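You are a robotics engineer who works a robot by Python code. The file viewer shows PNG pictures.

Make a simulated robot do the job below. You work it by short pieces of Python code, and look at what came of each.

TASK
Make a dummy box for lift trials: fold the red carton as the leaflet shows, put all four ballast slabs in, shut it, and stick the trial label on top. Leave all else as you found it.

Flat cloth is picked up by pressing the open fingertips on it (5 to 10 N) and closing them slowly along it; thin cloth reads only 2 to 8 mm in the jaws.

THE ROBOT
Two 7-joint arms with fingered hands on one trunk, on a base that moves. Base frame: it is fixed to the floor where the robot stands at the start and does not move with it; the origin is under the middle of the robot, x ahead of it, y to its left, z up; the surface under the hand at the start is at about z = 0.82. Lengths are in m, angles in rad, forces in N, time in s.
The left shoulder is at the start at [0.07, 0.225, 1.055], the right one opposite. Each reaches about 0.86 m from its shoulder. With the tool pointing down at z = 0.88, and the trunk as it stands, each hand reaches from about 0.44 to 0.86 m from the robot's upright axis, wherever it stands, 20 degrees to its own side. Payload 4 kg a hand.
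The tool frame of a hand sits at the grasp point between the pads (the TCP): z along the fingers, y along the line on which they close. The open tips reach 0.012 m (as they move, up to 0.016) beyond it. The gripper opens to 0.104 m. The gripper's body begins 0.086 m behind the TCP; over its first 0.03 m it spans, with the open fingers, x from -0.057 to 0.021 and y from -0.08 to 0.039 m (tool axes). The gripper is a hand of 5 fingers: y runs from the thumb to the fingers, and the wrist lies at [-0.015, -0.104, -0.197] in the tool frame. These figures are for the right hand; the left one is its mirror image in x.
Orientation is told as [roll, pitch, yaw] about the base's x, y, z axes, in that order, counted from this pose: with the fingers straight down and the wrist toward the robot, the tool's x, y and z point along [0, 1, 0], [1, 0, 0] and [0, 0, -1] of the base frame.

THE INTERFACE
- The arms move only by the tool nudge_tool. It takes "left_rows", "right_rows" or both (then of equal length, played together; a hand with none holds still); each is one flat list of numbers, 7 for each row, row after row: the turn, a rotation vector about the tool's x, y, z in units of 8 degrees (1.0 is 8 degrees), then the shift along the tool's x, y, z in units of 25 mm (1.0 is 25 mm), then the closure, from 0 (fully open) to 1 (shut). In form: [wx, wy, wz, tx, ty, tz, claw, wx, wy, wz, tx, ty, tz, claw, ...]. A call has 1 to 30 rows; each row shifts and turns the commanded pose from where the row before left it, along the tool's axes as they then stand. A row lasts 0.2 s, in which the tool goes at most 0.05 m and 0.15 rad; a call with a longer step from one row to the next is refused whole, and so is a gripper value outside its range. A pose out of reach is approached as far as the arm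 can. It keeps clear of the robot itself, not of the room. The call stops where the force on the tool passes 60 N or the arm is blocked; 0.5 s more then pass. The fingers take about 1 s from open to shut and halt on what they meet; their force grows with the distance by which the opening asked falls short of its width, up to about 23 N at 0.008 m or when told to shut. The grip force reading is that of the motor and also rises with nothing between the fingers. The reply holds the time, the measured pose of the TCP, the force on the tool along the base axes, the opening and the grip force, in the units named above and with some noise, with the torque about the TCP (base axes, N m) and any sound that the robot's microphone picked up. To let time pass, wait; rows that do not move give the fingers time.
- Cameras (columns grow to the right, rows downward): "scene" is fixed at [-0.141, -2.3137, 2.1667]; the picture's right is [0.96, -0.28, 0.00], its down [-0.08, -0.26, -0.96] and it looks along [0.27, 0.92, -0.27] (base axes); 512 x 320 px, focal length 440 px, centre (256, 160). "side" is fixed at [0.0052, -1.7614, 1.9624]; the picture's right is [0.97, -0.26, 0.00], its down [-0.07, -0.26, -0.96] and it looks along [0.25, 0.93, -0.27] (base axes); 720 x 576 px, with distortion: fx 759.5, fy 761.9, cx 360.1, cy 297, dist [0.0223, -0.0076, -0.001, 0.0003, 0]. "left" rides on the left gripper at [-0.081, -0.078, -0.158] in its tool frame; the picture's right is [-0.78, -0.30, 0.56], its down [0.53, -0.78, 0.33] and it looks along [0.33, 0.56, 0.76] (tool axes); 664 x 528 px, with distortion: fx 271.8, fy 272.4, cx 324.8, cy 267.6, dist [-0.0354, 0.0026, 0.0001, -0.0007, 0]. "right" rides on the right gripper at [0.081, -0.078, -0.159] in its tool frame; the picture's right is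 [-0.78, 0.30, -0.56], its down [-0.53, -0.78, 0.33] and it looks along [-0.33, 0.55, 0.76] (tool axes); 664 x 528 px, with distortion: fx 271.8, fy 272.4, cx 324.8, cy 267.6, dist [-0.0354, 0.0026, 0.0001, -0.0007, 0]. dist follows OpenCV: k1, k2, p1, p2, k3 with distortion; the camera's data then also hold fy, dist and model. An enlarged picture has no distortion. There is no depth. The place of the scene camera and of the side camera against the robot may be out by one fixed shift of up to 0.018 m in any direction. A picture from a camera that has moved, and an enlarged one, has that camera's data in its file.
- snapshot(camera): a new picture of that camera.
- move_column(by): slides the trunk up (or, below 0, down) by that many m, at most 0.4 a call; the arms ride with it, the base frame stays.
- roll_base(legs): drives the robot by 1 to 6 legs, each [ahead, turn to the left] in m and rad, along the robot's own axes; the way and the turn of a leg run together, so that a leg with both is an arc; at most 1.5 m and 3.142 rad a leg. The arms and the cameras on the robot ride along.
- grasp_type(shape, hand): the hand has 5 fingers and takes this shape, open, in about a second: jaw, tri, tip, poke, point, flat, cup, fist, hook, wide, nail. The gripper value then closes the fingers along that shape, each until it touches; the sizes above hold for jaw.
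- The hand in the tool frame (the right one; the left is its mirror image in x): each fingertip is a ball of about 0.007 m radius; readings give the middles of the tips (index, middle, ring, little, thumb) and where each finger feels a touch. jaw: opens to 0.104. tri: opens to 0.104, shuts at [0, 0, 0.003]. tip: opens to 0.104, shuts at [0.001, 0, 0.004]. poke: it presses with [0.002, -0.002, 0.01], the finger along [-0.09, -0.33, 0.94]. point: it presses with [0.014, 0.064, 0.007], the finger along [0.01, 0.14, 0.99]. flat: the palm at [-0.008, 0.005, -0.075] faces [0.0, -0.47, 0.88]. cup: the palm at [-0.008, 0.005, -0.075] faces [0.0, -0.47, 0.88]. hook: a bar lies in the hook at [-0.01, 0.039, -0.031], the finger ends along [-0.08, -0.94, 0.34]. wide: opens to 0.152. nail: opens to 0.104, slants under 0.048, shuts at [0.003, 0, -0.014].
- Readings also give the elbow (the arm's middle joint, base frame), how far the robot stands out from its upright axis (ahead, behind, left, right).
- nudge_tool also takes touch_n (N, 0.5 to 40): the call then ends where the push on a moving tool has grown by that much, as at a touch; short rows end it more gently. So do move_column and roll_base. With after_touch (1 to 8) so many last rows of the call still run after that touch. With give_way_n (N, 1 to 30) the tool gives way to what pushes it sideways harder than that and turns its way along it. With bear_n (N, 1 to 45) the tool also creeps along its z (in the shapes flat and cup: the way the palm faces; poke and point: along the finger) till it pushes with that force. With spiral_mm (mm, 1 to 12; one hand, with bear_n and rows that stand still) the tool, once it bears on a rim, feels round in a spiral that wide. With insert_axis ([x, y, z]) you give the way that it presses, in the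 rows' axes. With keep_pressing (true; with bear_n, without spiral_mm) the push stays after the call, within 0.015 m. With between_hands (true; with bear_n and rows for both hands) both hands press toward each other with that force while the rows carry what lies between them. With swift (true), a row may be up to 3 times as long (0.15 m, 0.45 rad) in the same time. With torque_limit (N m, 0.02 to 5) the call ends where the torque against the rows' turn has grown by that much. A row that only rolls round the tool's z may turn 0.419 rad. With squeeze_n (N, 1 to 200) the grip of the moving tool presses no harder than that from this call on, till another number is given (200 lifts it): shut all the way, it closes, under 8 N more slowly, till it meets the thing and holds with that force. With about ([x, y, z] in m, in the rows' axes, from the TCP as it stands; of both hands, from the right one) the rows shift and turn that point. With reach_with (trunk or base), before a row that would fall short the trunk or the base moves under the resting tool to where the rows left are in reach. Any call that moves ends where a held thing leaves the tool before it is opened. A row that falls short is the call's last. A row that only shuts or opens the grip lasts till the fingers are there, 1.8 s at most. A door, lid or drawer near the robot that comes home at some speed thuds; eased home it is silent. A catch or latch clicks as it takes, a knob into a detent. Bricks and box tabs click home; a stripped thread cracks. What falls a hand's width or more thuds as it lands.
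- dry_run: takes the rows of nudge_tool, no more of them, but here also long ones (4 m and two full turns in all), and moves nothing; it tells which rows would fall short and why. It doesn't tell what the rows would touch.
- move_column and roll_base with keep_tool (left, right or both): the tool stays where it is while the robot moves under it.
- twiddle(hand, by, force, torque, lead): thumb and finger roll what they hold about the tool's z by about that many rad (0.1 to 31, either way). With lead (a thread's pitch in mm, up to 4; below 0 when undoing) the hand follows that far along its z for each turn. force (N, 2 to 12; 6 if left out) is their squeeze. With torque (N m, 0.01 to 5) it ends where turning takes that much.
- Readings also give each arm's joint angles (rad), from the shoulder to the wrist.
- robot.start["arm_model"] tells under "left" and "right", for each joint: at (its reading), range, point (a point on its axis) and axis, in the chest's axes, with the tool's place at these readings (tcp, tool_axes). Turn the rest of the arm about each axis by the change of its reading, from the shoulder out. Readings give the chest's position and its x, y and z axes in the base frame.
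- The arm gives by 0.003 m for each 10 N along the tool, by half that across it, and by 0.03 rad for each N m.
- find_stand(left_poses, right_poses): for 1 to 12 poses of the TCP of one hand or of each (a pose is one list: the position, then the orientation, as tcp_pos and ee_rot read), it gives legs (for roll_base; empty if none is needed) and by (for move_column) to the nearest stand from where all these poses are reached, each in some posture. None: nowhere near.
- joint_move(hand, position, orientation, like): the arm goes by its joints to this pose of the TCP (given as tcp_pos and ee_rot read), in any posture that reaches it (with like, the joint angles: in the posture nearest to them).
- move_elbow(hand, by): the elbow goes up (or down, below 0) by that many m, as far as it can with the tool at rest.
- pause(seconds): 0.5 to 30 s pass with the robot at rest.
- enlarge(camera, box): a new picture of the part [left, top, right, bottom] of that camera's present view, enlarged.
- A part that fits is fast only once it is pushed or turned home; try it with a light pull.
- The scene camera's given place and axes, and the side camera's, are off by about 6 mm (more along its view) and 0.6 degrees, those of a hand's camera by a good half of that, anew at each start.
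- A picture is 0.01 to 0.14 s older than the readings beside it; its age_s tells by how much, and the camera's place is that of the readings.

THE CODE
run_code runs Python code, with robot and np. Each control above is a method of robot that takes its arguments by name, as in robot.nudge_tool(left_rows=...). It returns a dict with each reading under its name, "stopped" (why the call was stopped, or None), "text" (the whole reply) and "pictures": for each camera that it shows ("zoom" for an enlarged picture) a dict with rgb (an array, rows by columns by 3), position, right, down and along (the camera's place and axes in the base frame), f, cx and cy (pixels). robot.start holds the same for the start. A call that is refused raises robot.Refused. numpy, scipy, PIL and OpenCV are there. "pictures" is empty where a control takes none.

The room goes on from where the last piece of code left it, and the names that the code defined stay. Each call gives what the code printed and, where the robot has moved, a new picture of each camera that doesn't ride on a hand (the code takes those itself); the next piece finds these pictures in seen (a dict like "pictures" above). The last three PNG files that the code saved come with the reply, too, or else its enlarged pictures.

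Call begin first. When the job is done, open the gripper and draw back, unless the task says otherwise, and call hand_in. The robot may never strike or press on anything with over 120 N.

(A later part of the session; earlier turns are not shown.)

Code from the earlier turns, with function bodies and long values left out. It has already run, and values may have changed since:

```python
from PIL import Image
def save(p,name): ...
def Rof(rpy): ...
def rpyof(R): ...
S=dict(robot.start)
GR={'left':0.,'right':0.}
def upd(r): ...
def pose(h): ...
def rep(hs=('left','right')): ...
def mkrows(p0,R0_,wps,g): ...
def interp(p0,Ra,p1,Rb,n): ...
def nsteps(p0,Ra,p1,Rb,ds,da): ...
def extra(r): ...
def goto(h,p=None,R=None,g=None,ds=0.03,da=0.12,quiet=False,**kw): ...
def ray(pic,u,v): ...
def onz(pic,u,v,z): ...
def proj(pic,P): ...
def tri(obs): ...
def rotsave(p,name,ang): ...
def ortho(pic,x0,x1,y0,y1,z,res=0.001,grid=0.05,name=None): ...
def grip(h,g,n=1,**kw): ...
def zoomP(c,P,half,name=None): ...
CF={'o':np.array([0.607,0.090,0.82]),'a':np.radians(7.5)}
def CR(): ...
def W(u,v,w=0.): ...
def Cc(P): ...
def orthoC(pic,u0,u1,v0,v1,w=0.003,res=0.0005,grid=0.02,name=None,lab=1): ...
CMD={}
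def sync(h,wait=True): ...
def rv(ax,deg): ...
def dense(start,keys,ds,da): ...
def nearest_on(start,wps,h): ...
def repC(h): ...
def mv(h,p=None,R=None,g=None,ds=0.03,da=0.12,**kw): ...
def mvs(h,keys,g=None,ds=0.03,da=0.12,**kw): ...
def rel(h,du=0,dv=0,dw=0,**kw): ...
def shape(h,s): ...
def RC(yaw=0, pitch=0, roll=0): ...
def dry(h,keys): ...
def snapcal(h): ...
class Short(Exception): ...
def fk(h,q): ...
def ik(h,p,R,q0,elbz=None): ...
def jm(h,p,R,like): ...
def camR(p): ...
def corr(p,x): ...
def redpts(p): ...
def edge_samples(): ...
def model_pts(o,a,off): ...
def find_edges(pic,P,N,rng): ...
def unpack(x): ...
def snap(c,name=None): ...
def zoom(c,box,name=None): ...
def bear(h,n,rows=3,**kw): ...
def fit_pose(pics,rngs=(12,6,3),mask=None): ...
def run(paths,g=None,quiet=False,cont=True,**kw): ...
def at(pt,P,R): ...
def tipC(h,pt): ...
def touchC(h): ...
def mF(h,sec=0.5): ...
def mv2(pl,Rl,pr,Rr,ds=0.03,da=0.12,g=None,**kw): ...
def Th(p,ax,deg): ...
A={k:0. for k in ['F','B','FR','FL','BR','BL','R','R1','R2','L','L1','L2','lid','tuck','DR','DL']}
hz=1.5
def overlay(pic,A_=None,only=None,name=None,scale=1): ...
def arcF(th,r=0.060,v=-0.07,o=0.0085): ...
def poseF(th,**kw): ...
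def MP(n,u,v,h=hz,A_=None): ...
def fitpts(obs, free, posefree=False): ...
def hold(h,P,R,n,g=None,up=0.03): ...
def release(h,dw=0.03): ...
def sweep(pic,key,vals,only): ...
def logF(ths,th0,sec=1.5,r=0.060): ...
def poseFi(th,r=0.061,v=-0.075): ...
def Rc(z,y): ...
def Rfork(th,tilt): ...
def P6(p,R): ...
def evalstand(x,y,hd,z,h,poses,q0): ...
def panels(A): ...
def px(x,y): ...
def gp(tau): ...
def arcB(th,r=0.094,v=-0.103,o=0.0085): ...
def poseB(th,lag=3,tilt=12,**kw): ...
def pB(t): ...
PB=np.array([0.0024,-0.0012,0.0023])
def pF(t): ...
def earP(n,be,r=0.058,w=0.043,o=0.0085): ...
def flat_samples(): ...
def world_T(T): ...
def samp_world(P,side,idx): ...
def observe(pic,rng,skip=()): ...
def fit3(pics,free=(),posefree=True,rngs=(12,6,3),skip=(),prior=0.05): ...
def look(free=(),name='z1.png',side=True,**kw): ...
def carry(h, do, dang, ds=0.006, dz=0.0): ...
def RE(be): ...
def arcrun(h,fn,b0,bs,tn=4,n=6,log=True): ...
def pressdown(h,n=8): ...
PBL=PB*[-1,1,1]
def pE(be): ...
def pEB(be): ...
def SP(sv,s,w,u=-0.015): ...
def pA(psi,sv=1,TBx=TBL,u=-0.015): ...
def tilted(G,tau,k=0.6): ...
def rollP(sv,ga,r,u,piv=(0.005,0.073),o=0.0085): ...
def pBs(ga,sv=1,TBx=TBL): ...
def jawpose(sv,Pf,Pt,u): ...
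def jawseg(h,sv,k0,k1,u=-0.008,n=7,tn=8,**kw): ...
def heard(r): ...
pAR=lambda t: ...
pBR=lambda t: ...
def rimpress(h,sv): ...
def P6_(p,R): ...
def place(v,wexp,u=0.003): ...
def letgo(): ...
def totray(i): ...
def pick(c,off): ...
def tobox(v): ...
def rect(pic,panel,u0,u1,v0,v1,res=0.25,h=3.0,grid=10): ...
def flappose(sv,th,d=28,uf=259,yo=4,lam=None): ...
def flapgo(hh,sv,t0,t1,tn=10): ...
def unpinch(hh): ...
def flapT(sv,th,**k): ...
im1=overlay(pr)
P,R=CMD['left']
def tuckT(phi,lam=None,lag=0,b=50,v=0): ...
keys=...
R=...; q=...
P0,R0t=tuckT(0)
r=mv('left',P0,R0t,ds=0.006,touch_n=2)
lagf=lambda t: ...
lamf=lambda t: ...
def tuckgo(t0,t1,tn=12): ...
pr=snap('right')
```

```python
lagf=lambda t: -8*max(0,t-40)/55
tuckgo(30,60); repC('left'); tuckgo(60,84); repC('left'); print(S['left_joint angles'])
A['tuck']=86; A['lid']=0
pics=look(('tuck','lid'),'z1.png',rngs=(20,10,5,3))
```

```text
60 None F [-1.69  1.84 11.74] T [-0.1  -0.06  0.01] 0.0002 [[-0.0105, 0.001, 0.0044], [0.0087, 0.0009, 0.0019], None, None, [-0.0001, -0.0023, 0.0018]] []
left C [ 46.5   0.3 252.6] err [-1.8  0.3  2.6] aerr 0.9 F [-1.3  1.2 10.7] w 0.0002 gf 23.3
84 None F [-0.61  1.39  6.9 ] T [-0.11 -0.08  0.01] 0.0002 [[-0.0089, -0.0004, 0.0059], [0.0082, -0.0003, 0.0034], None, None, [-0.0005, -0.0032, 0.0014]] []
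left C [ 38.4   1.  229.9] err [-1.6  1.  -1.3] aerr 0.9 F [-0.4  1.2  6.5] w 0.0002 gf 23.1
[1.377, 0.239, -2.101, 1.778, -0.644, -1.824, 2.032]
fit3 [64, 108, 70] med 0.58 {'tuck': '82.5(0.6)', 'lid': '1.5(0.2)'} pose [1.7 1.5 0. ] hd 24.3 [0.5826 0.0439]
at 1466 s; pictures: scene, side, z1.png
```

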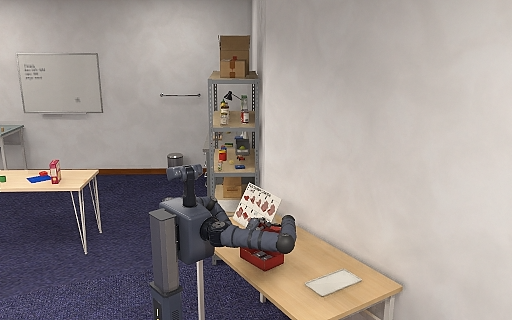

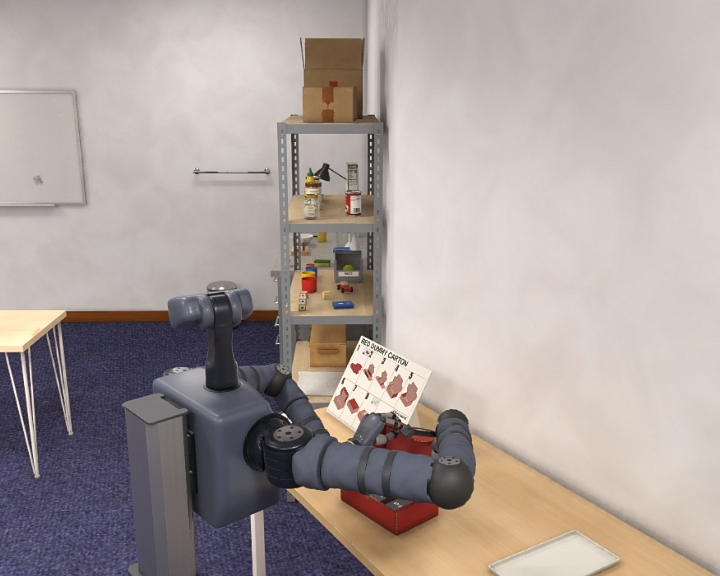

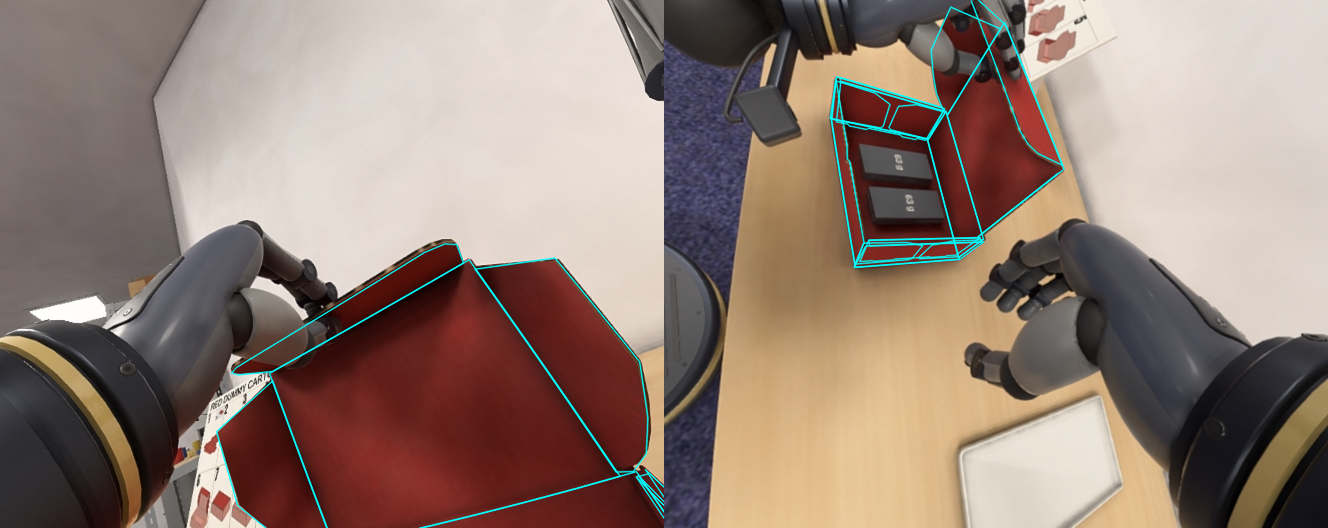

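```python
tuckgo(84,97); repC('left'); print(S['left_joint angles'])
A['tuck']=95; pics=look(('tuck','lid'),'z2.png',rngs=(12,6,3),posefree=False)
tuckgo(97,68); 
r=run({'left':[CMD['left']]*3},g={'left':0.6},quiet=True)
P,R=CMD['left']; mv('left',P-R[:,2]*0.05,R,ds=0.01,touch_n=3)
A['tuck']=68; pics=look(('tuck','lid','DL','DR'),'z1.png',rngs=(20,10,5,3))
```

```text
97 None F [-0.71  0.29  6.98] T [-0.07 -0.11 -0.04] 0.0002 [[-0.0083, -0.0011, 0.0053], [0.0087, 0.0002, 0.0036], None, None, [-0.0002, -0.0034, 0.0015]] []
left C [ 37.8  -0.3 220.1] err [-1.1 -0.3 -0. ] aerr 1.0 F [-1.1 -0.2  5.3] w 0.0002 gf 22.9
[1.236, 0.225, -2.08, 1.602, -0.922, -1.836, 2.058]
fit3 [61, 95, 76] med 0.62 {'tuck': '95.3(0.3)', 'lid': '1.5(0.2)'} pose [0. 0. 0.] hd 24.3 [0.5826 0.0439]
68 None F [ 0.74 -1.29  1.3 ] T [-0.07 -0.04  0.05] 0.0002 [[-0.0089, -0.0012, 0.0037], [0.0077, -0.0015, 0.0025], None, None, [-0.0012, -0.0039, 0.0024]] []
left C [  2.    1.  265.2] err [ 0.8  1.  -3.6] aerr 0.4 F [-0.6 -0.3  0.1] w 0.0415 gf 0.0
fit3 [46, 116, 87] med 0.47 {'tuck': '89.4(1.0)', 'lid': '-3.5(0.3)', 'DL': '63.5(1.3)', 'DR': '56.2(0.5)'} pose [1.  2.1 0.6] hd 24.9 [0.5827 0.0462]
at 1476 s; pictures: scene, side, z2.png, z1.png
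```

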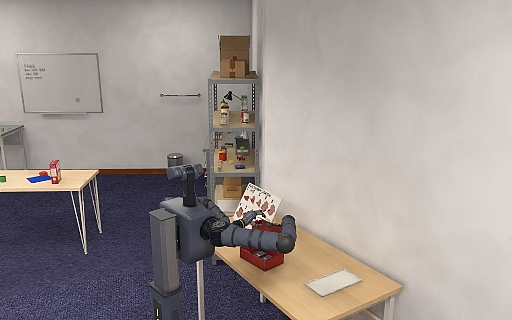

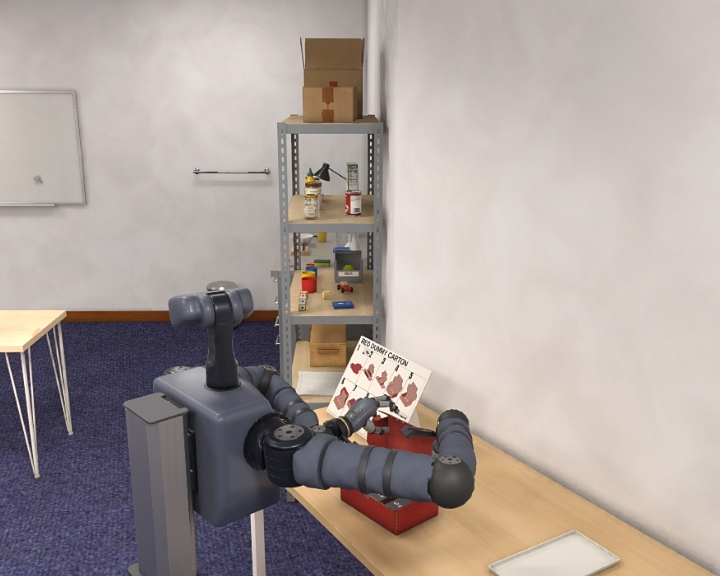

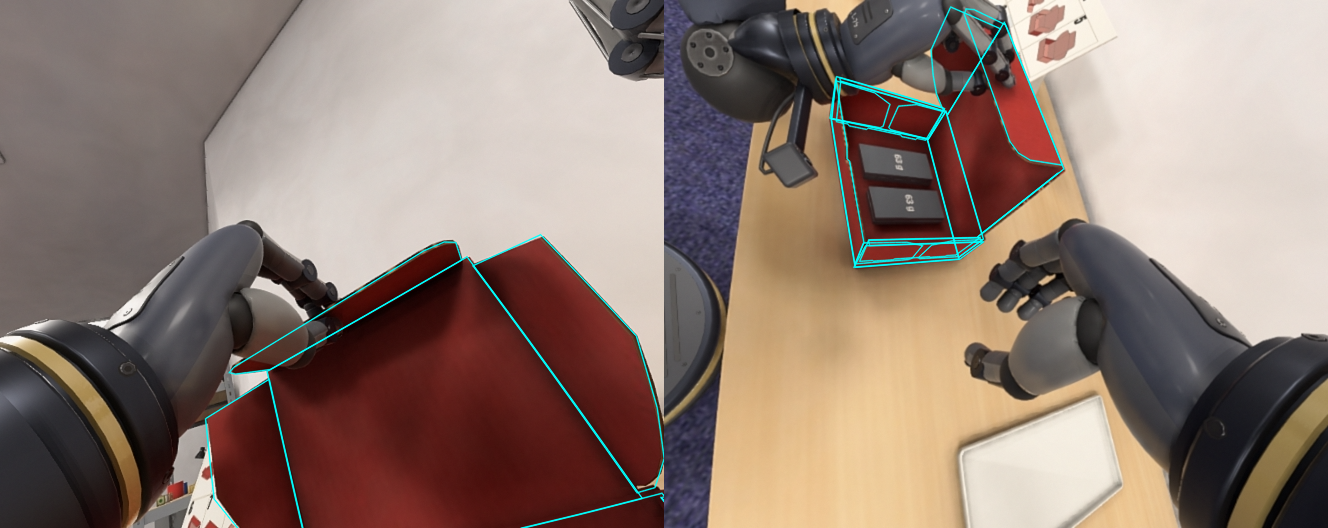

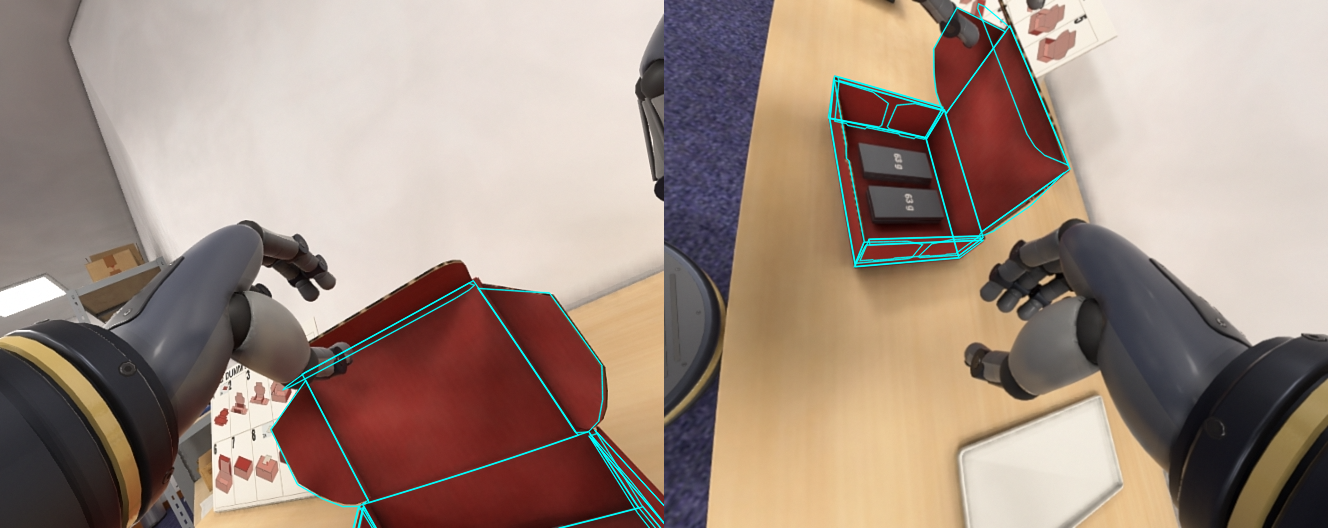

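```python
mvs('left',[(W(-0.04,0.08,0.27),RC(-10,35)),(W(-0.04,0.23,0.2),RC(-50))],quiet=True)
A['tuck']=66; A['DL']=59; A['DR']=59
pics=look(('tuck','lid','DL','DR'),'z1.png',rngs=(8,5,3))
shape('left','poke'); shape('right','poke'); print(S['left_fingertips'],S['right_fingertips'],PB,PBL,GR)
HS={1:'left',-1:'right'}; PBs={1:PBL,-1:PB}
def sqpose(sv,th,lam,r=119,d=28,gap=0,R=None):
    A_=dict(A); n='DL' if sv>0 else 'DR'; A_[n]=th; A_['lid']=lam
    P=W(*MP(n,145.5+r,sv*(104+d),-7-gap,A_)); R=RC(-80*sv,55) if R is None else R
    return at(PBs[sv],P,R),R
for sv in (1,-1):
    hh=HS[sv]; keys=[sqpose(sv,59,-5,gap=40),sqpose(sv,59,-5),sqpose(sv,90,0),sqpose(sv,90,30),sqpose(sv,90,57)]
    dry(hh,keys); q=S[hh+'_joint angles']
    for p,R in keys:
        q,e,el=ik(hh,p,R,q); print(Cc(p).round(3),q.round(2),round(e,4),Cc(el).round(3))
```

```text
fit3 [106, 104, 103] med 0.49 {'tuck': '66.0(20.0)', 'lid': '-2.4(0.2)', 'DL': '55.0(2.1)', 'DR': '63.0(1.9)'} pose [-0.4 -2.1 -0. ] hd 24.9 [0.5832 0.0441]
[[-0.0023, 0.0003, 0.0036], [0.009, -0.0044, -0.0463], [0.0246, -0.0081, -0.0545], [0.037, -0.0081, -0.0614], [-0.0068, -0.0028, -0.0405]] [[0.0021, 0.0032, 0.0033], [-0.0087, -0.0032, -0.0417], [-0.0251, -0.007, -0.0491], [-0.0392, -0.0089, -0.0571], [0.0101, 0.0007, -0.0377]] [ 0.0024 -0.0012  0.0023] [-0.0024 -0.0012  0.0023] {'left': 0.0, 'right': 0.0}
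every row is in reach
left fingertips at the last pose, as now bent (base frame): [[0.507, 0.132, 0.932], [0.491, 0.174, 0.958], [0.499, 0.19, 0.96], [0.506, 0.202, 0.963], [0.482, 0.161, 0.955]]
[0.098 0.162 0.191] [ 1.06  0.5  -0.95  0.61  2.67 -1.41 -1.75] 0.0 [-0.229  0.365  0.282]
[0.078 0.127 0.193] [ 0.97  0.57 -0.95  0.9   2.68 -1.22 -1.71] 0.0 [-0.251  0.386  0.267]
[0.059 0.114 0.193] [ 0.92  0.62 -0.95  1.05  2.68 -1.14 -1.69] 0.0 [-0.266  0.399  0.259]
[0.002 0.114 0.165] [ 0.75  0.75 -0.92  1.3   2.71 -1.03 -1.74] 0.0 [-0.313  0.432  0.242]
[-0.031  0.114  0.119] [ 0.63  0.77 -0.91  1.34  2.72 -1.02 -1.85] 0.0 [-0.339  0.436  0.224]
every row is in reach
right fingertips at the last pose, as now bent (base frame): [[0.6, -0.068, 0.937], [0.621, -0.104, 0.958], [0.639, -0.108, 0.96], [0.654, -0.111, 0.963], [0.602, -0.104, 0.959]]
[ 0.098 -0.162  0.191] [ 0.96  0.53 -0.78  0.75  2.54 -1.34 -1.69] 0.0 [-0.233 -0.386  0.263]
[ 0.078 -0.127  0.193] [ 0.88  0.58 -0.78  0.99  2.54 -1.19 -1.63] 0.0 [-0.252 -0.398  0.247]
[ 0.059 -0.114  0.193] [ 0.82  0.61 -0.78  1.12  2.54 -1.11 -1.61] 0.0 [-0.266 -0.409  0.239]
[ 0.002 -0.114  0.165] [ 0.64  0.72 -0.75  1.36  2.56 -1.01 -1.65] 0.0 [-0.313 -0.439  0.221]
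[-0.031 -0.114  0.119] [ 0.51  0.73 -0.73  1.4   2.58 -1.   -1.76] 0.0 [-0.341 -0.442  0.203]
at 1483 s; pictures: scene, side, z1.png
```

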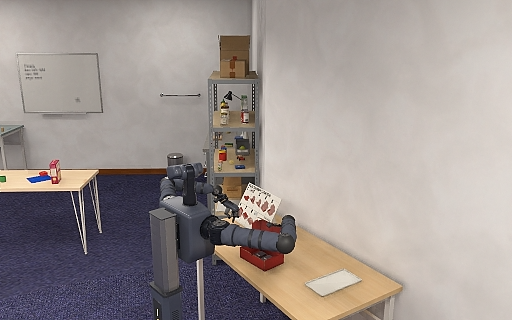

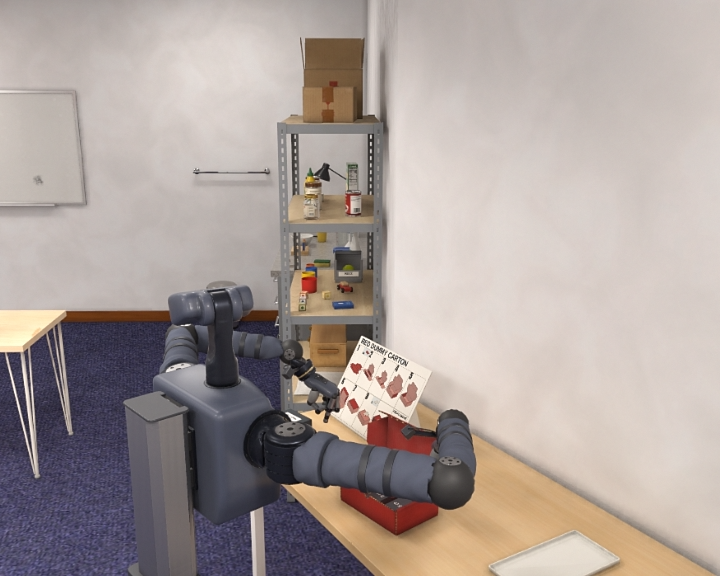

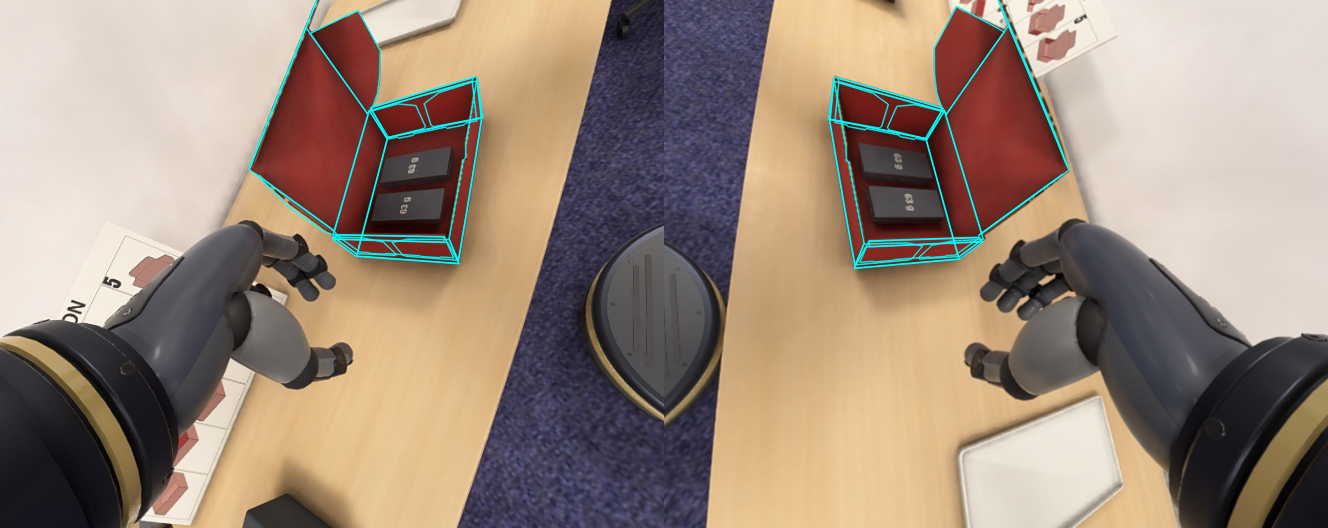

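```python
A['DL']=59; A['DR']=59; A['tuck']=66
def both(fn,**kw):
    (pl,Rl),(pr,Rr)=fn(1),fn(-1); return mv2(pl,Rl,pr,Rr,**kw)
both(lambda sv:(W(0.02,sv*0.22,0.2),RC(-70*sv,35)),quiet=True)
both(lambda sv:sqpose(sv,59,A['lid'],gap=40),quiet=True)
both(lambda sv:sqpose(sv,59,A['lid'],gap=7),ds=0.008,touch_n=2)
pics=look(('tuck','lid','DL','DR'),'z1.png',rngs=(8,5,3)); print(S['left_fingertips'][0],S['right_fingertips'][0],S['left_joint angles'],S['right_joint angles'])
```

```text
left C [ 76.6 134.2 186.4] err [ 0.7  0.9 -6.3] aerr 0.4 F [ 0.1 -0.4 -0.8] w 0.0001 gf 0.0
right C [  76.8 -132.2  190.3] err [ 0.9  1.1 -2.4] aerr 0.4 F [0.3 0.2 0.4] w 0.0 gf 0.1
fit3 [162, 142, 45] med 0.57 {'tuck': '61.8(0.3)', 'lid': '-1.3(0.1)', 'DL': '55.6(0.4)', 'DR': '58.9(0.4)'} pose [-0.  -0.5 -0.2] hd 24.7 [0.5834 0.0436]
[-0.0023, 0.0003, 0.0036] [0.0024, 0.0013, 0.003] [0.902, 0.536, -0.752, 0.897, 2.505, -1.274, -1.642] [0.857, 0.56, -0.705, 0.988, 2.468, -1.215, -1.592]
at 1490 s; pictures: scene, side, z1.png
```

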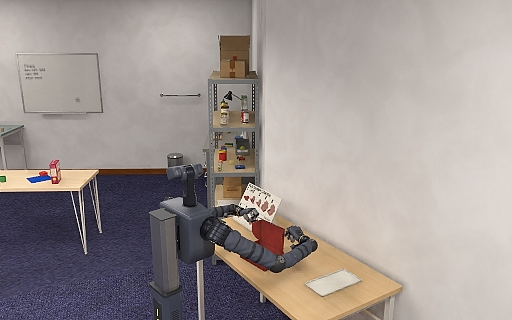

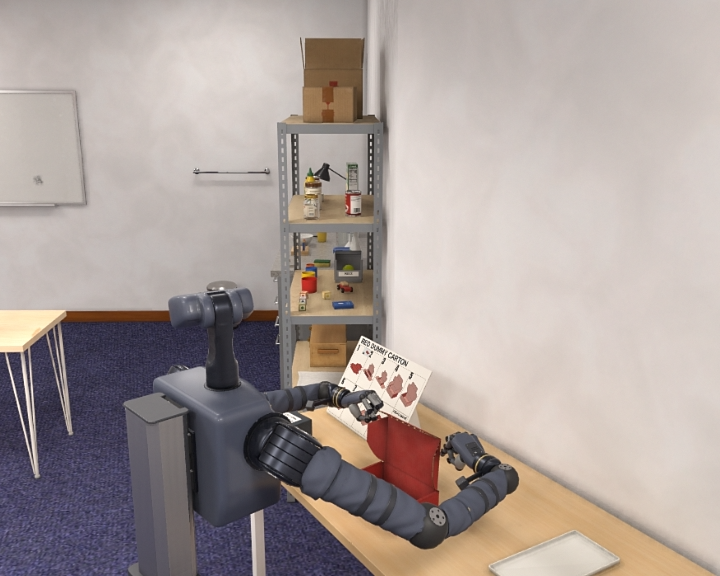

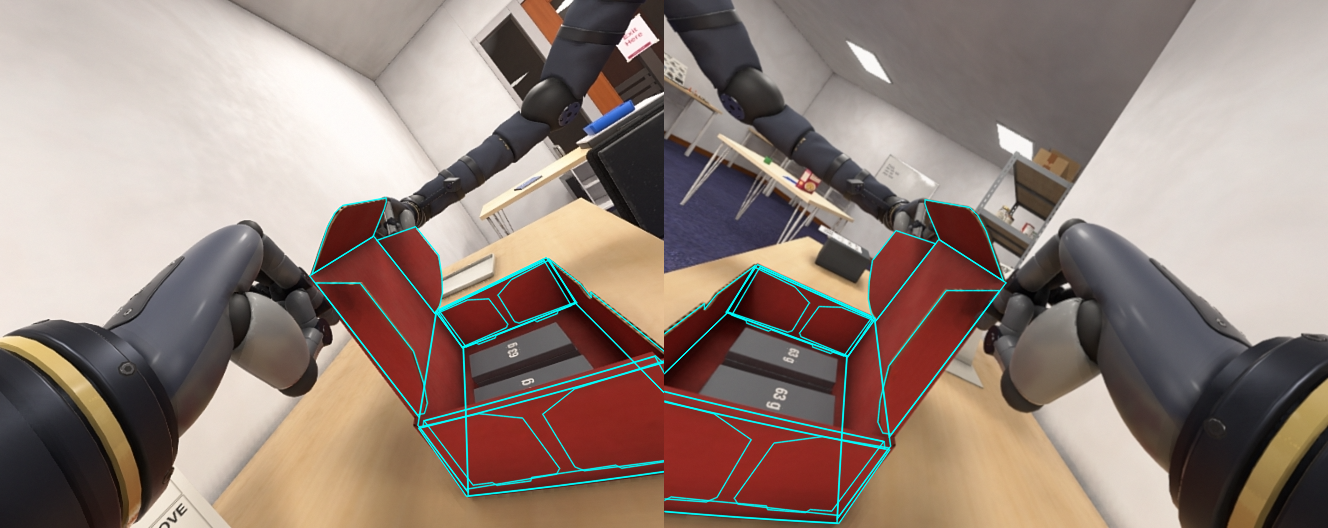

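```python
PBs={1:np.array([-0.0023,0.0003,0.0035]),-1:np.array([0.0023,0.0010,0.0031])}
OFF={hh:CMD[hh][0]-pose(hh)[0] for hh in('left','right')}; print(OFF)
def sqrun(seq,tn=7):
    paths={HS[sv]:[(lambda P,R:(P+OFF[HS[sv]],R))(*sqpose(sv,*(s[sv] if isinstance(s,dict) else s))) for s in seq] for sv in (1,-1)}
    r=run(paths,touch_n=tn,cont=False,quiet=True); upd(robot.pause(seconds=0.5))
    for sv in (1,-1):
        hh=HS[sv]; p,R=pose(hh); print(hh,'ball',(Cc(p+R@np.array(S[hh+'_fingertips'][0]))*1000).round(1),'want',(Cc(CMD[hh][0]-OFF[hh]+CMD[hh][1]@PBs[sv])*1000).round(1),'F',(np.array(S[hh+'_mean force'])@CR()).round(2))
    print(r['stopped'],heard(r)); return r
sqrun([(57,-1.3,119,28,g) for g in (6,4,2,0)]+[(t,l) for t,l in zip(np.linspace(57,89,11)[1:],np.linspace(-1.3,2,11)[1:])])
A['DL']=88;A['DR']=88;A['lid']=2
pics=look(('tuck','lid','DL','DR'),'z1.png',rngs=(12,6,3))
```

```text
{'left': array([-0.0004, -0.0009,  0.0062]), 'right': array([-0.0005, -0.0014,  0.0024])}
left ball [ 52.4 114.5 191.4] want [ 52.7 113.  189.7] F [ 0.57  2.67 -0.7 ]
right ball [  52.8 -115.1  189.4] want [  52.7 -113.   189.7] F [ 0.62 -2.28  0.14]
None []
fit3 [131, 112, 65] med 0.79 {'tuck': '63.3(0.4)', 'lid': '3.0(0.2)', 'DL': '86.2(0.7)', 'DR': '92.2(1.2)'} pose [-2.7 -1.8 -0. ] hd 24.7 [0.5817 0.0409]
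at 1495 s; pictures: scene, side, z1.png
```

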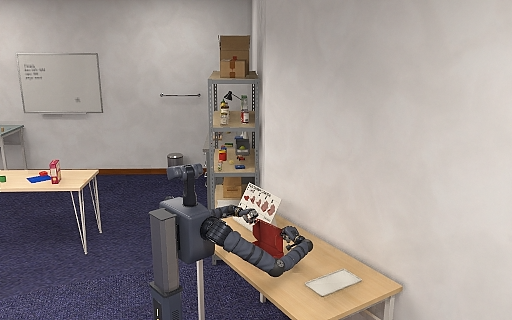

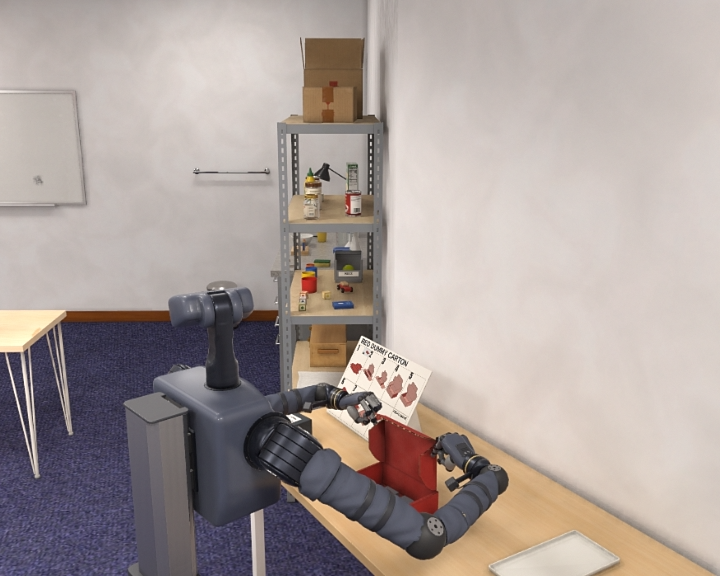

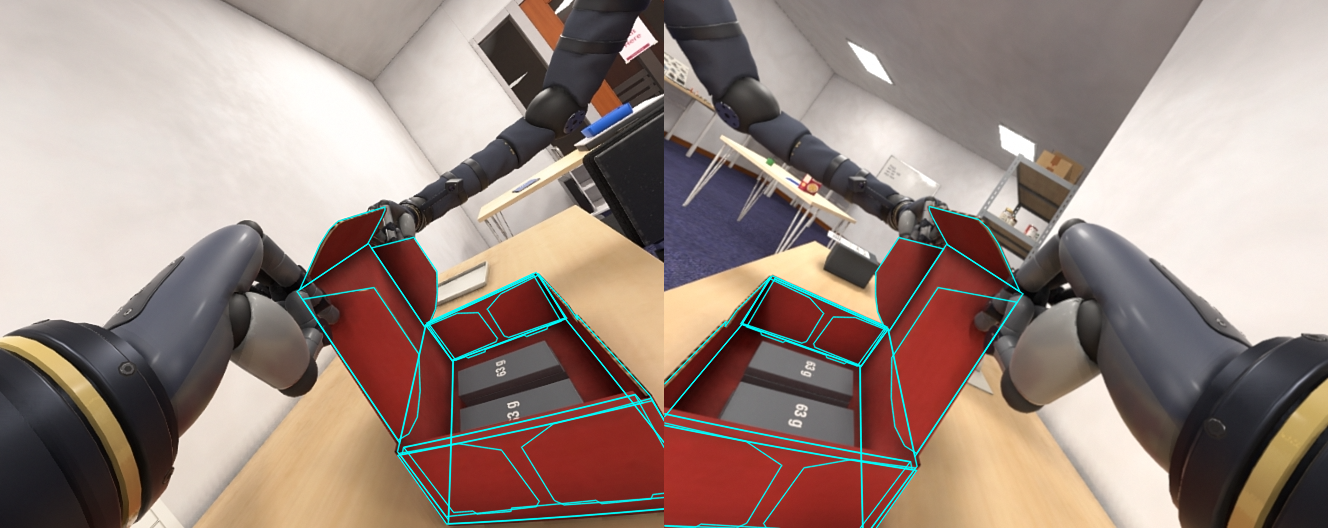

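```python
sqrun([(89,l) for l in np.linspace(3,22,11)])
A['DL']=89;A['DR']=89;A['lid']=21
pics=look(('tuck','lid','DL','DR'),'z1.png',rngs=(12,6,3))
a=zoomP('left',W(0.05,-0.105,0.085),35); b=zoomP('right',W(0.05,0.105,0.085),35)
Image.fromarray(np.hstack([a['rgb'],b['rgb']])).save('z2.png')
a=zoomP('left',W(0.05,0.105,0.09),70); b=zoomP('right',W(0.05,-0.105,0.09),70)
Image.fromarray(np.hstack([a['rgb'],b['rgb']])).save('z3.png')
```

```text
left ball [ 15.3 110.9 178.2] want [ 13.5 113.  173.3] F [0.36 1.62 0.24]
right ball [  12.7 -116.4  171. ] want [  13.5 -113.   173.3] F [ 0.43 -0.88 -0.08]
None []
fit3 [107, 85, 98] med 1.57 {'tuck': '57.9(0.4)', 'lid': '17.0(0.3)', 'DL': '106.8(1.2)', 'DR': '115.7(1.3)'} pose [-4.5 -0.   0.2] hd 24.9 [0.5776 0.039 ]
at 1499 s; pictures: scene, side, z1.png, z2.png, z3.png
```

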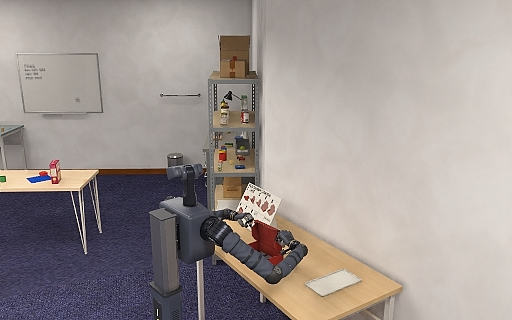

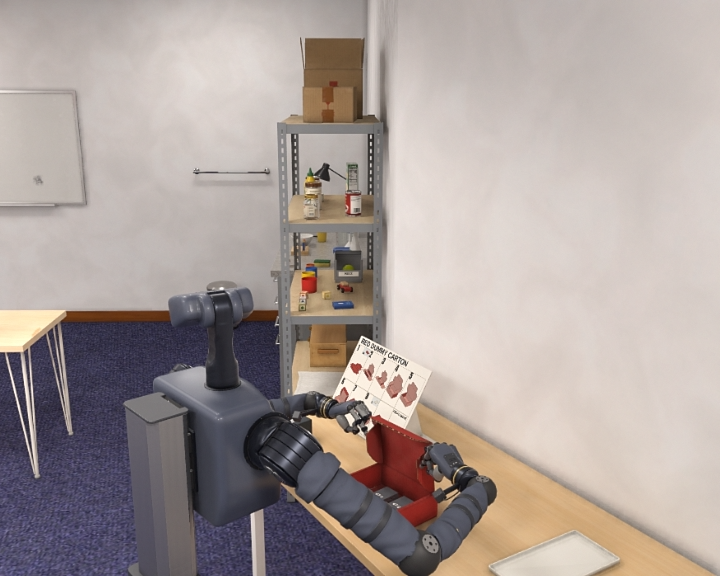

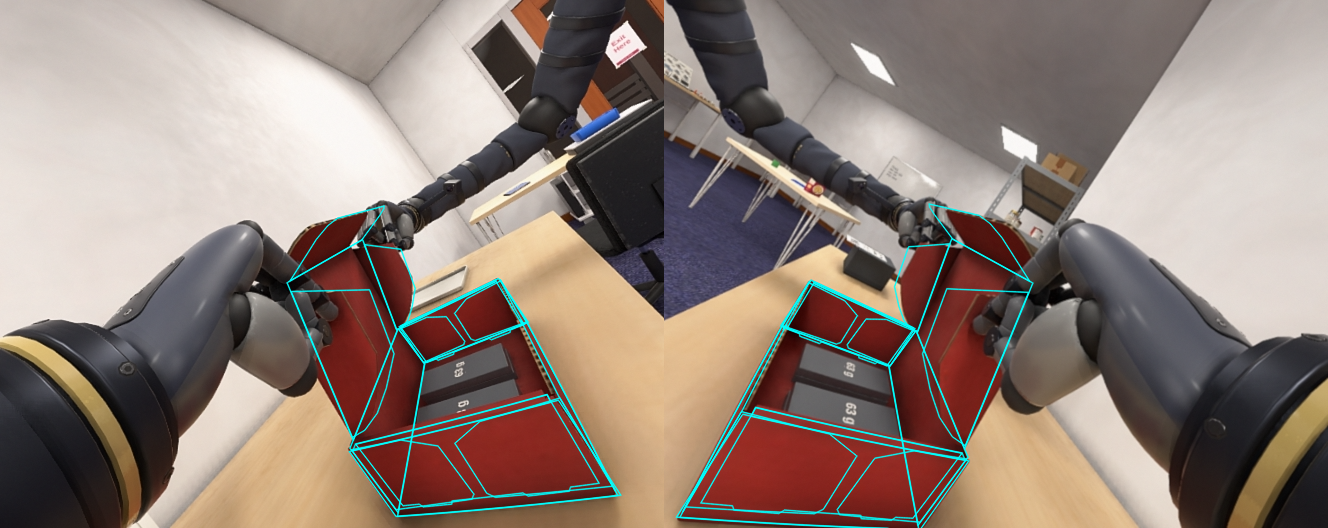

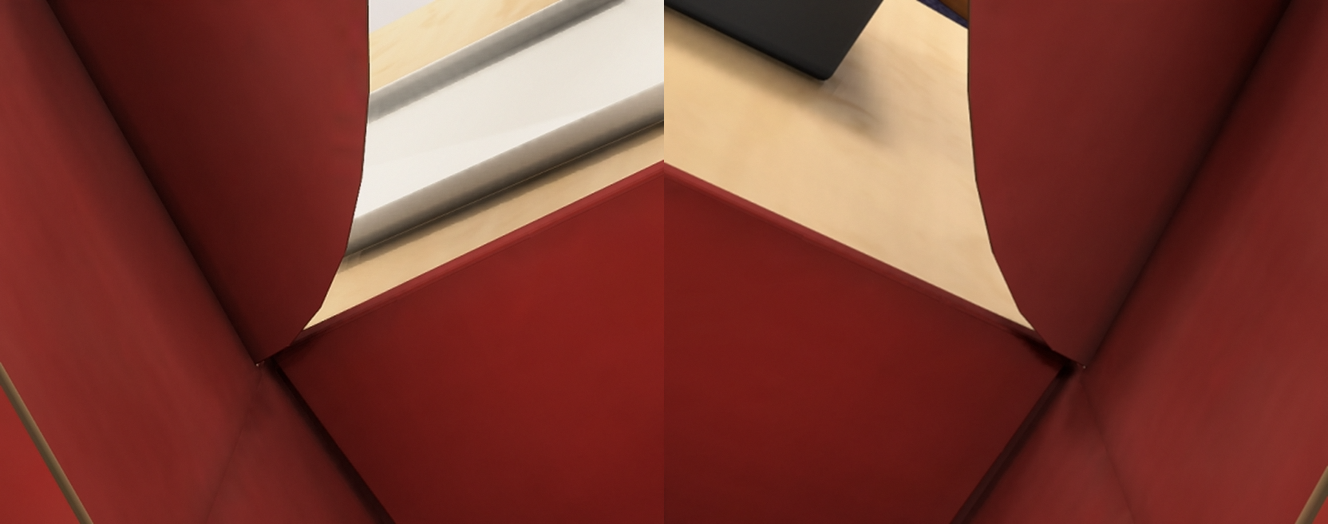

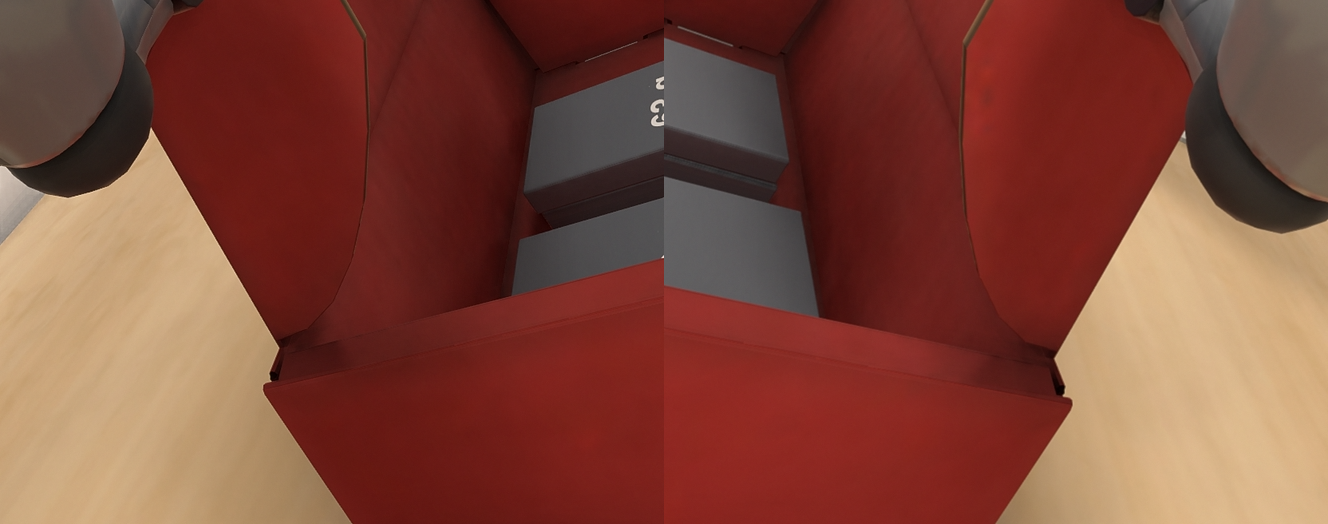

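```python
for l0 in (6,10,14):
    CF['o']=np.array([0.5817,0.0409,0.82]); CF['a']=np.radians(24.7); A.update(DL=89,DR=89,tuck=63,lid=l0)
    fit3(pics,('lid','DL','DR','tuck'),rngs=(8,5,3))
CF['o']=np.array([0.5817,0.0409,0.82]); CF['a']=np.radians(24.7); A.update(DL=89,DR=89,tuck=63,lid=10)
fit3(pics,('lid','DL','DR','tuck'),rngs=(8,5,3))
Image.fromarray(np.hstack([overlay(pics[0]),overlay(pics[1])])).save('z1.png')
print(S['left_touch'],S['right_touch'])
```

```text
fit3 [111, 90, 102] med 1.00 {'lid': '7.4(0.3)', 'DL': '85.7(1.9)', 'DR': '75.0(2.3)', 'tuck': '60.9(0.3)'} pose [-4.4  0.   0.1] hd 24.8 [0.5777 0.0391]
fit3 [115, 102, 99] med 0.95 {'lid': '8.8(0.2)', 'DL': '89.9(1.5)', 'DR': '89.4(0.6)', 'tuck': '60.8(0.3)'} pose [-4.3  0.   0. ] hd 24.7 [0.5778 0.0391]
fit3 [114, 99, 101] med 0.85 {'lid': '8.9(0.2)', 'DL': '92.0(0.7)', 'DR': '89.2(0.6)', 'tuck': '60.8(0.3)'} pose [-4.5  0.   0.2] hd 24.9 [0.5776 0.039 ]
fit3 [115, 102, 99] med 0.95 {'lid': '8.8(0.2)', 'DL': '89.9(1.5)', 'DR': '89.4(0.6)', 'tuck': '60.8(0.3)'} pose [-4.3  0.   0. ] hd 24.7 [0.5778 0.0391]
[[-0.0035, 0.0066, 0.0113], None, None, None, None] [[0.0059, 0.001, 0.0101], None, None, None, None]
at 1499 s; pictures: z1.png
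```

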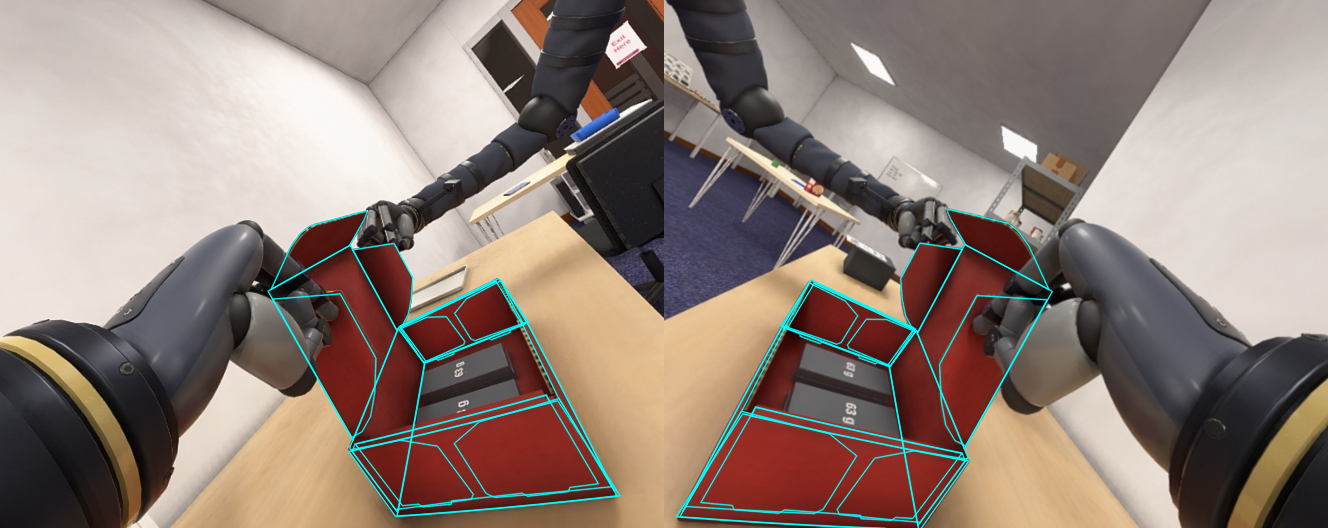

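```python
def rotH(P,deg):
    Hh=W(*MP('lid',145.5,0)); return Hh+CR()@rv([0,-1,0],deg)@CR().T@(P-Hh)
r=run({hh:[(rotH(CMD[hh][0],a),CMD[hh][1]) for a in np.linspace(0,-12,7)[1:]] for hh in('left','right')},touch_n=5,quiet=True)
both(lambda sv:(CMD[HS[sv]][0]+CR()@[0.012,sv*0.035,0],None),ds=0.005,quiet=True)
both(lambda sv:(CMD[HS[sv]][0]+CR()@[0.0,sv*0.045,0],None),ds=0.015,quiet=True)
A.update(DL=60,DR=60,lid=0)
pics=look(('tuck','lid','DL','DR'),'z1.png',rngs=(12,6,3))
shape('left','tip'); shape('right','tip')
for g in (0.4,0.6,0.67):
    run({hh:[CMD[hh]]*4 for hh in('left','right')},g={'left':g,'right':g},quiet=True); upd(robot.pause(seconds=0.5)); print(g,S['left_fingertips'],S['right_fingertips'])
```

```text
fit3 [168, 149, 93] med 0.92 {'tuck': '59.5(0.3)', 'lid': '2.0(0.2)', 'DL': '69.2(0.7)', 'DR': '67.7(0.8)'} pose [ 0.7  1.7 -0.4] hd 24.3 [0.5777 0.041 ]
0.4 [[-0.0002, 0.0376, 0.0045], [0.009, -0.0044, -0.0463], [0.0246, -0.0081, -0.0545], [0.0361, -0.0076, -0.0601], [-0.0008, -0.0393, 0.0032]] [[-0.0006, 0.0383, 0.004], [-0.0092, -0.004, -0.0465], [-0.0256, -0.007, -0.055], [-0.0365, -0.0081, -0.0609], [-0.0001, -0.0389, 0.0038]]
0.6 [[0.0001, 0.0281, 0.004], [0.009, -0.0044, -0.0463], [0.0246, -0.0081, -0.0545], [0.0363, -0.0082, -0.0613], [0.0006, -0.0289, 0.003]] [[0.0, 0.0277, 0.0037], [-0.0092, -0.004, -0.0465], [-0.0256, -0.007, -0.055], [-0.0366, -0.0081, -0.0616], [0.0002, -0.0284, 0.0026]]
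0.67 [[-0.0007, 0.0234, 0.0034], [0.009, -0.0044, -0.0463], [0.0246, -0.0081, -0.0545], [0.0364, -0.008, -0.0616], [0.0008, -0.0253, 0.0034]] [[-0.0003, 0.024, 0.0039], [-0.0092, -0.004, -0.0465], [-0.0256, -0.007, -0.055], [-0.037, -0.0081, -0.0619], [0.0003, -0.0253, 0.0018]]
at 1514 s; pictures: scene, side, z1.png
```

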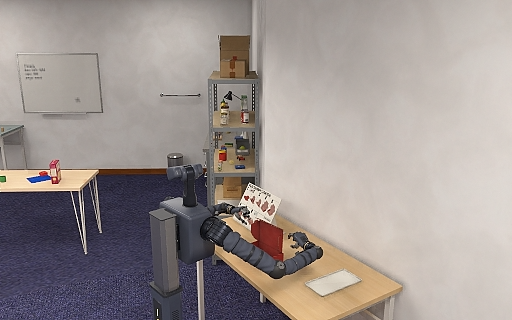

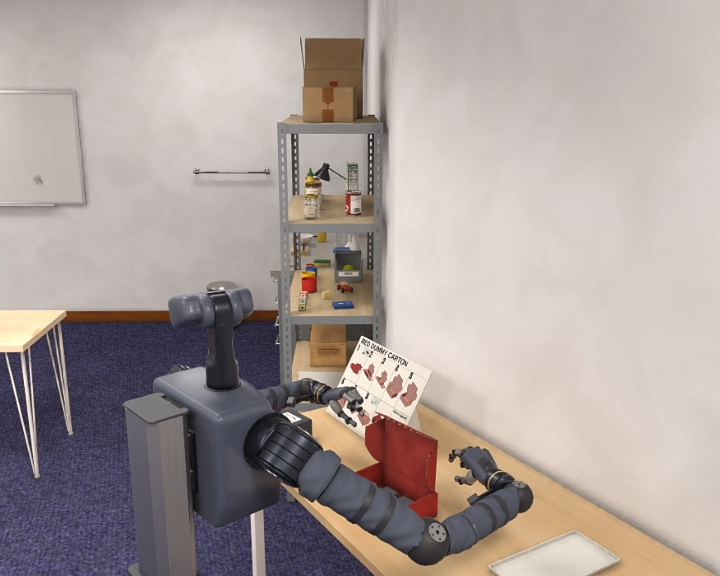

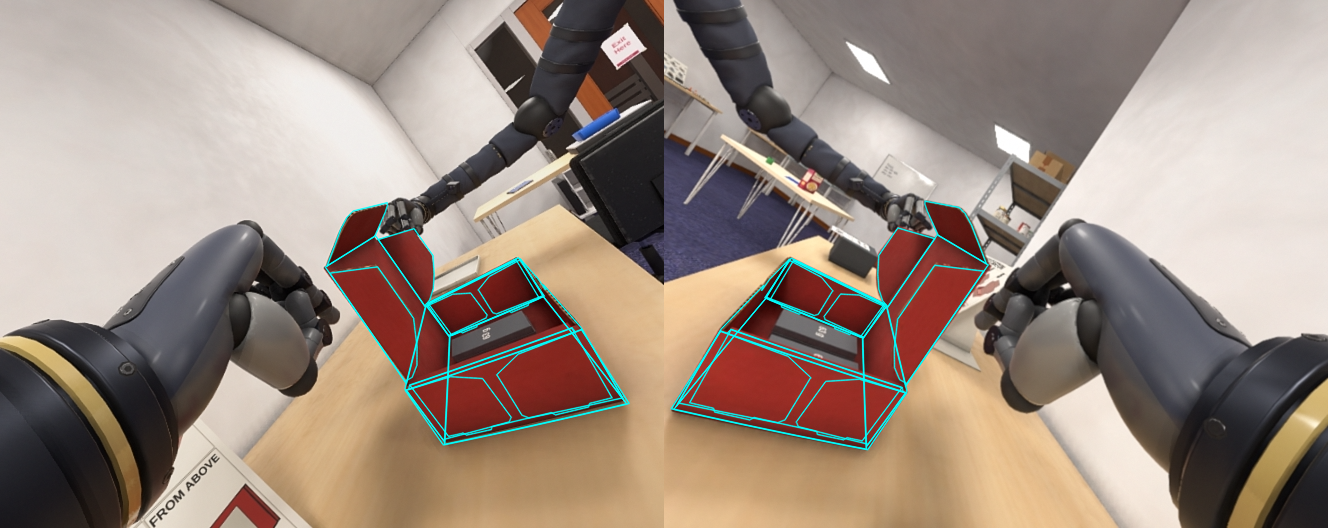

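```python
def LP(lam,r,n,v):
    A_=dict(A); A_['lid']=lam; return W(*MP('lid',145.5+r,v,hz+n,A_))
TH={1:np.array([0.0004,-0.0289,0.003]),-1:np.array([0.0002,-0.0284,0.0026])}
def tcpose(sv,lam,dr=0,dn=0,dv=0):
    Pt=LP(lam,110+dr,30+dn,sv*(112.5+dv)); Pf=LP(lam,139+dr,-8.5+dn,sv*(82.8+dv))
    y=(Pf-Pt)@CR(); y/=np.linalg.norm(y); z=np.array([0,-sv,0.]); z-=y*(y@z)
    R=Rc(z,y); R=R@rv([1,0,0],-1.0)
    return at(TH[sv],Pt,R),R
for sv in (1,-1):
    hh=HS[sv]; keys=[tcpose(sv,2,0,-5,70),tcpose(sv,2,0,-5,15),tcpose(sv,2),tcpose(sv,30,-12),tcpose(sv,58,-18)]
    P,R=keys[2]; print('idx',(Cc(P+R@[0,0.028,0.004])*1000).round(1),'th',(Cc(P+R@TH[sv])*1000).round(1),(Cc(LP(2,139,-8.5,sv*82.8))*1000).round(1))
    dry(hh,keys); q=S[hh+'_joint angles']
    for p,R in keys:
        q,e,el=ik(hh,p,R,q); print(Cc(p).round(3),q.round(2),round(e,4),Cc(el).round(3))
```

```text
idx [ 89.2  82.6 209.8] th [ 50.5 112.5 180.7] [ 89.2  82.8 209.4]
left hand would fall short: row 2 (row 2: the arm is stretched; short by 0.004 m and 0.105 rad; another posture of the arm reaches the last pose; with reach_with the robot looks for a place from which the rows are in reach)
left fingertips at the last pose, as now bent (base frame): [[0.528, 0.112, 0.958], [0.513, 0.169, 0.96], [0.524, 0.183, 0.962], [0.531, 0.193, 0.966], [0.52, 0.136, 0.916]]
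[0.076 0.17  0.197] [ 1.17  0.3  -0.81  0.12  2.48 -1.73 -0.94] 0.0026 [-0.19   0.305  0.299]
[0.076 0.115 0.197] [ 1.06  0.33 -0.79  0.44  2.49 -1.53 -0.85] 0.0 [-0.206  0.313  0.268]
[0.071 0.1   0.197] [ 1.02  0.35 -0.79  0.56  2.5  -1.46 -0.81] 0.0 [-0.215  0.32   0.257]
[0.019 0.1   0.168] [ 0.78  0.48 -0.68  0.96  2.46 -1.37 -1.23] 0.0 [-0.269  0.359  0.21 ]
[-0.015  0.1    0.124] [ 0.62  0.5  -0.59  1.08  2.41 -1.41 -1.73] 0.0 [-0.305  0.365  0.181]
idx [ 89.  -82.6 209. ] th [  50.5 -112.5  180.7] [ 89.2 -82.8 209.4]
every row is in reach
right fingertips at the last pose, as now bent (base frame): [[0.599, -0.041, 0.961], [0.631, -0.09, 0.963], [0.649, -0.091, 0.965], [0.662, -0.092, 0.968], [0.611, -0.064, 0.919]]
[ 0.076 -0.17   0.196] [ 1.    0.46 -0.76  0.53  2.52 -1.54 -0.83] 0.0 [-0.207 -0.364  0.261]
[ 0.076 -0.115  0.196] [ 0.96  0.43 -0.77  0.68  2.51 -1.39 -0.79] 0.0 [-0.211 -0.355  0.247]
[ 0.071 -0.1    0.196] [ 0.93  0.43 -0.77  0.75  2.51 -1.34 -0.77] 0.0 [-0.216 -0.356  0.24 ]
[ 0.019 -0.1    0.167] [ 0.72  0.52 -0.65  1.07  2.46 -1.28 -1.21] 0.0 [-0.266 -0.386  0.201]
[-0.014 -0.1    0.124] [ 0.56  0.53 -0.55  1.18  2.4  -1.33 -1.72] 0.0 [-0.301 -0.389  0.173]
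at 1514 s; pictures: scene, side
```

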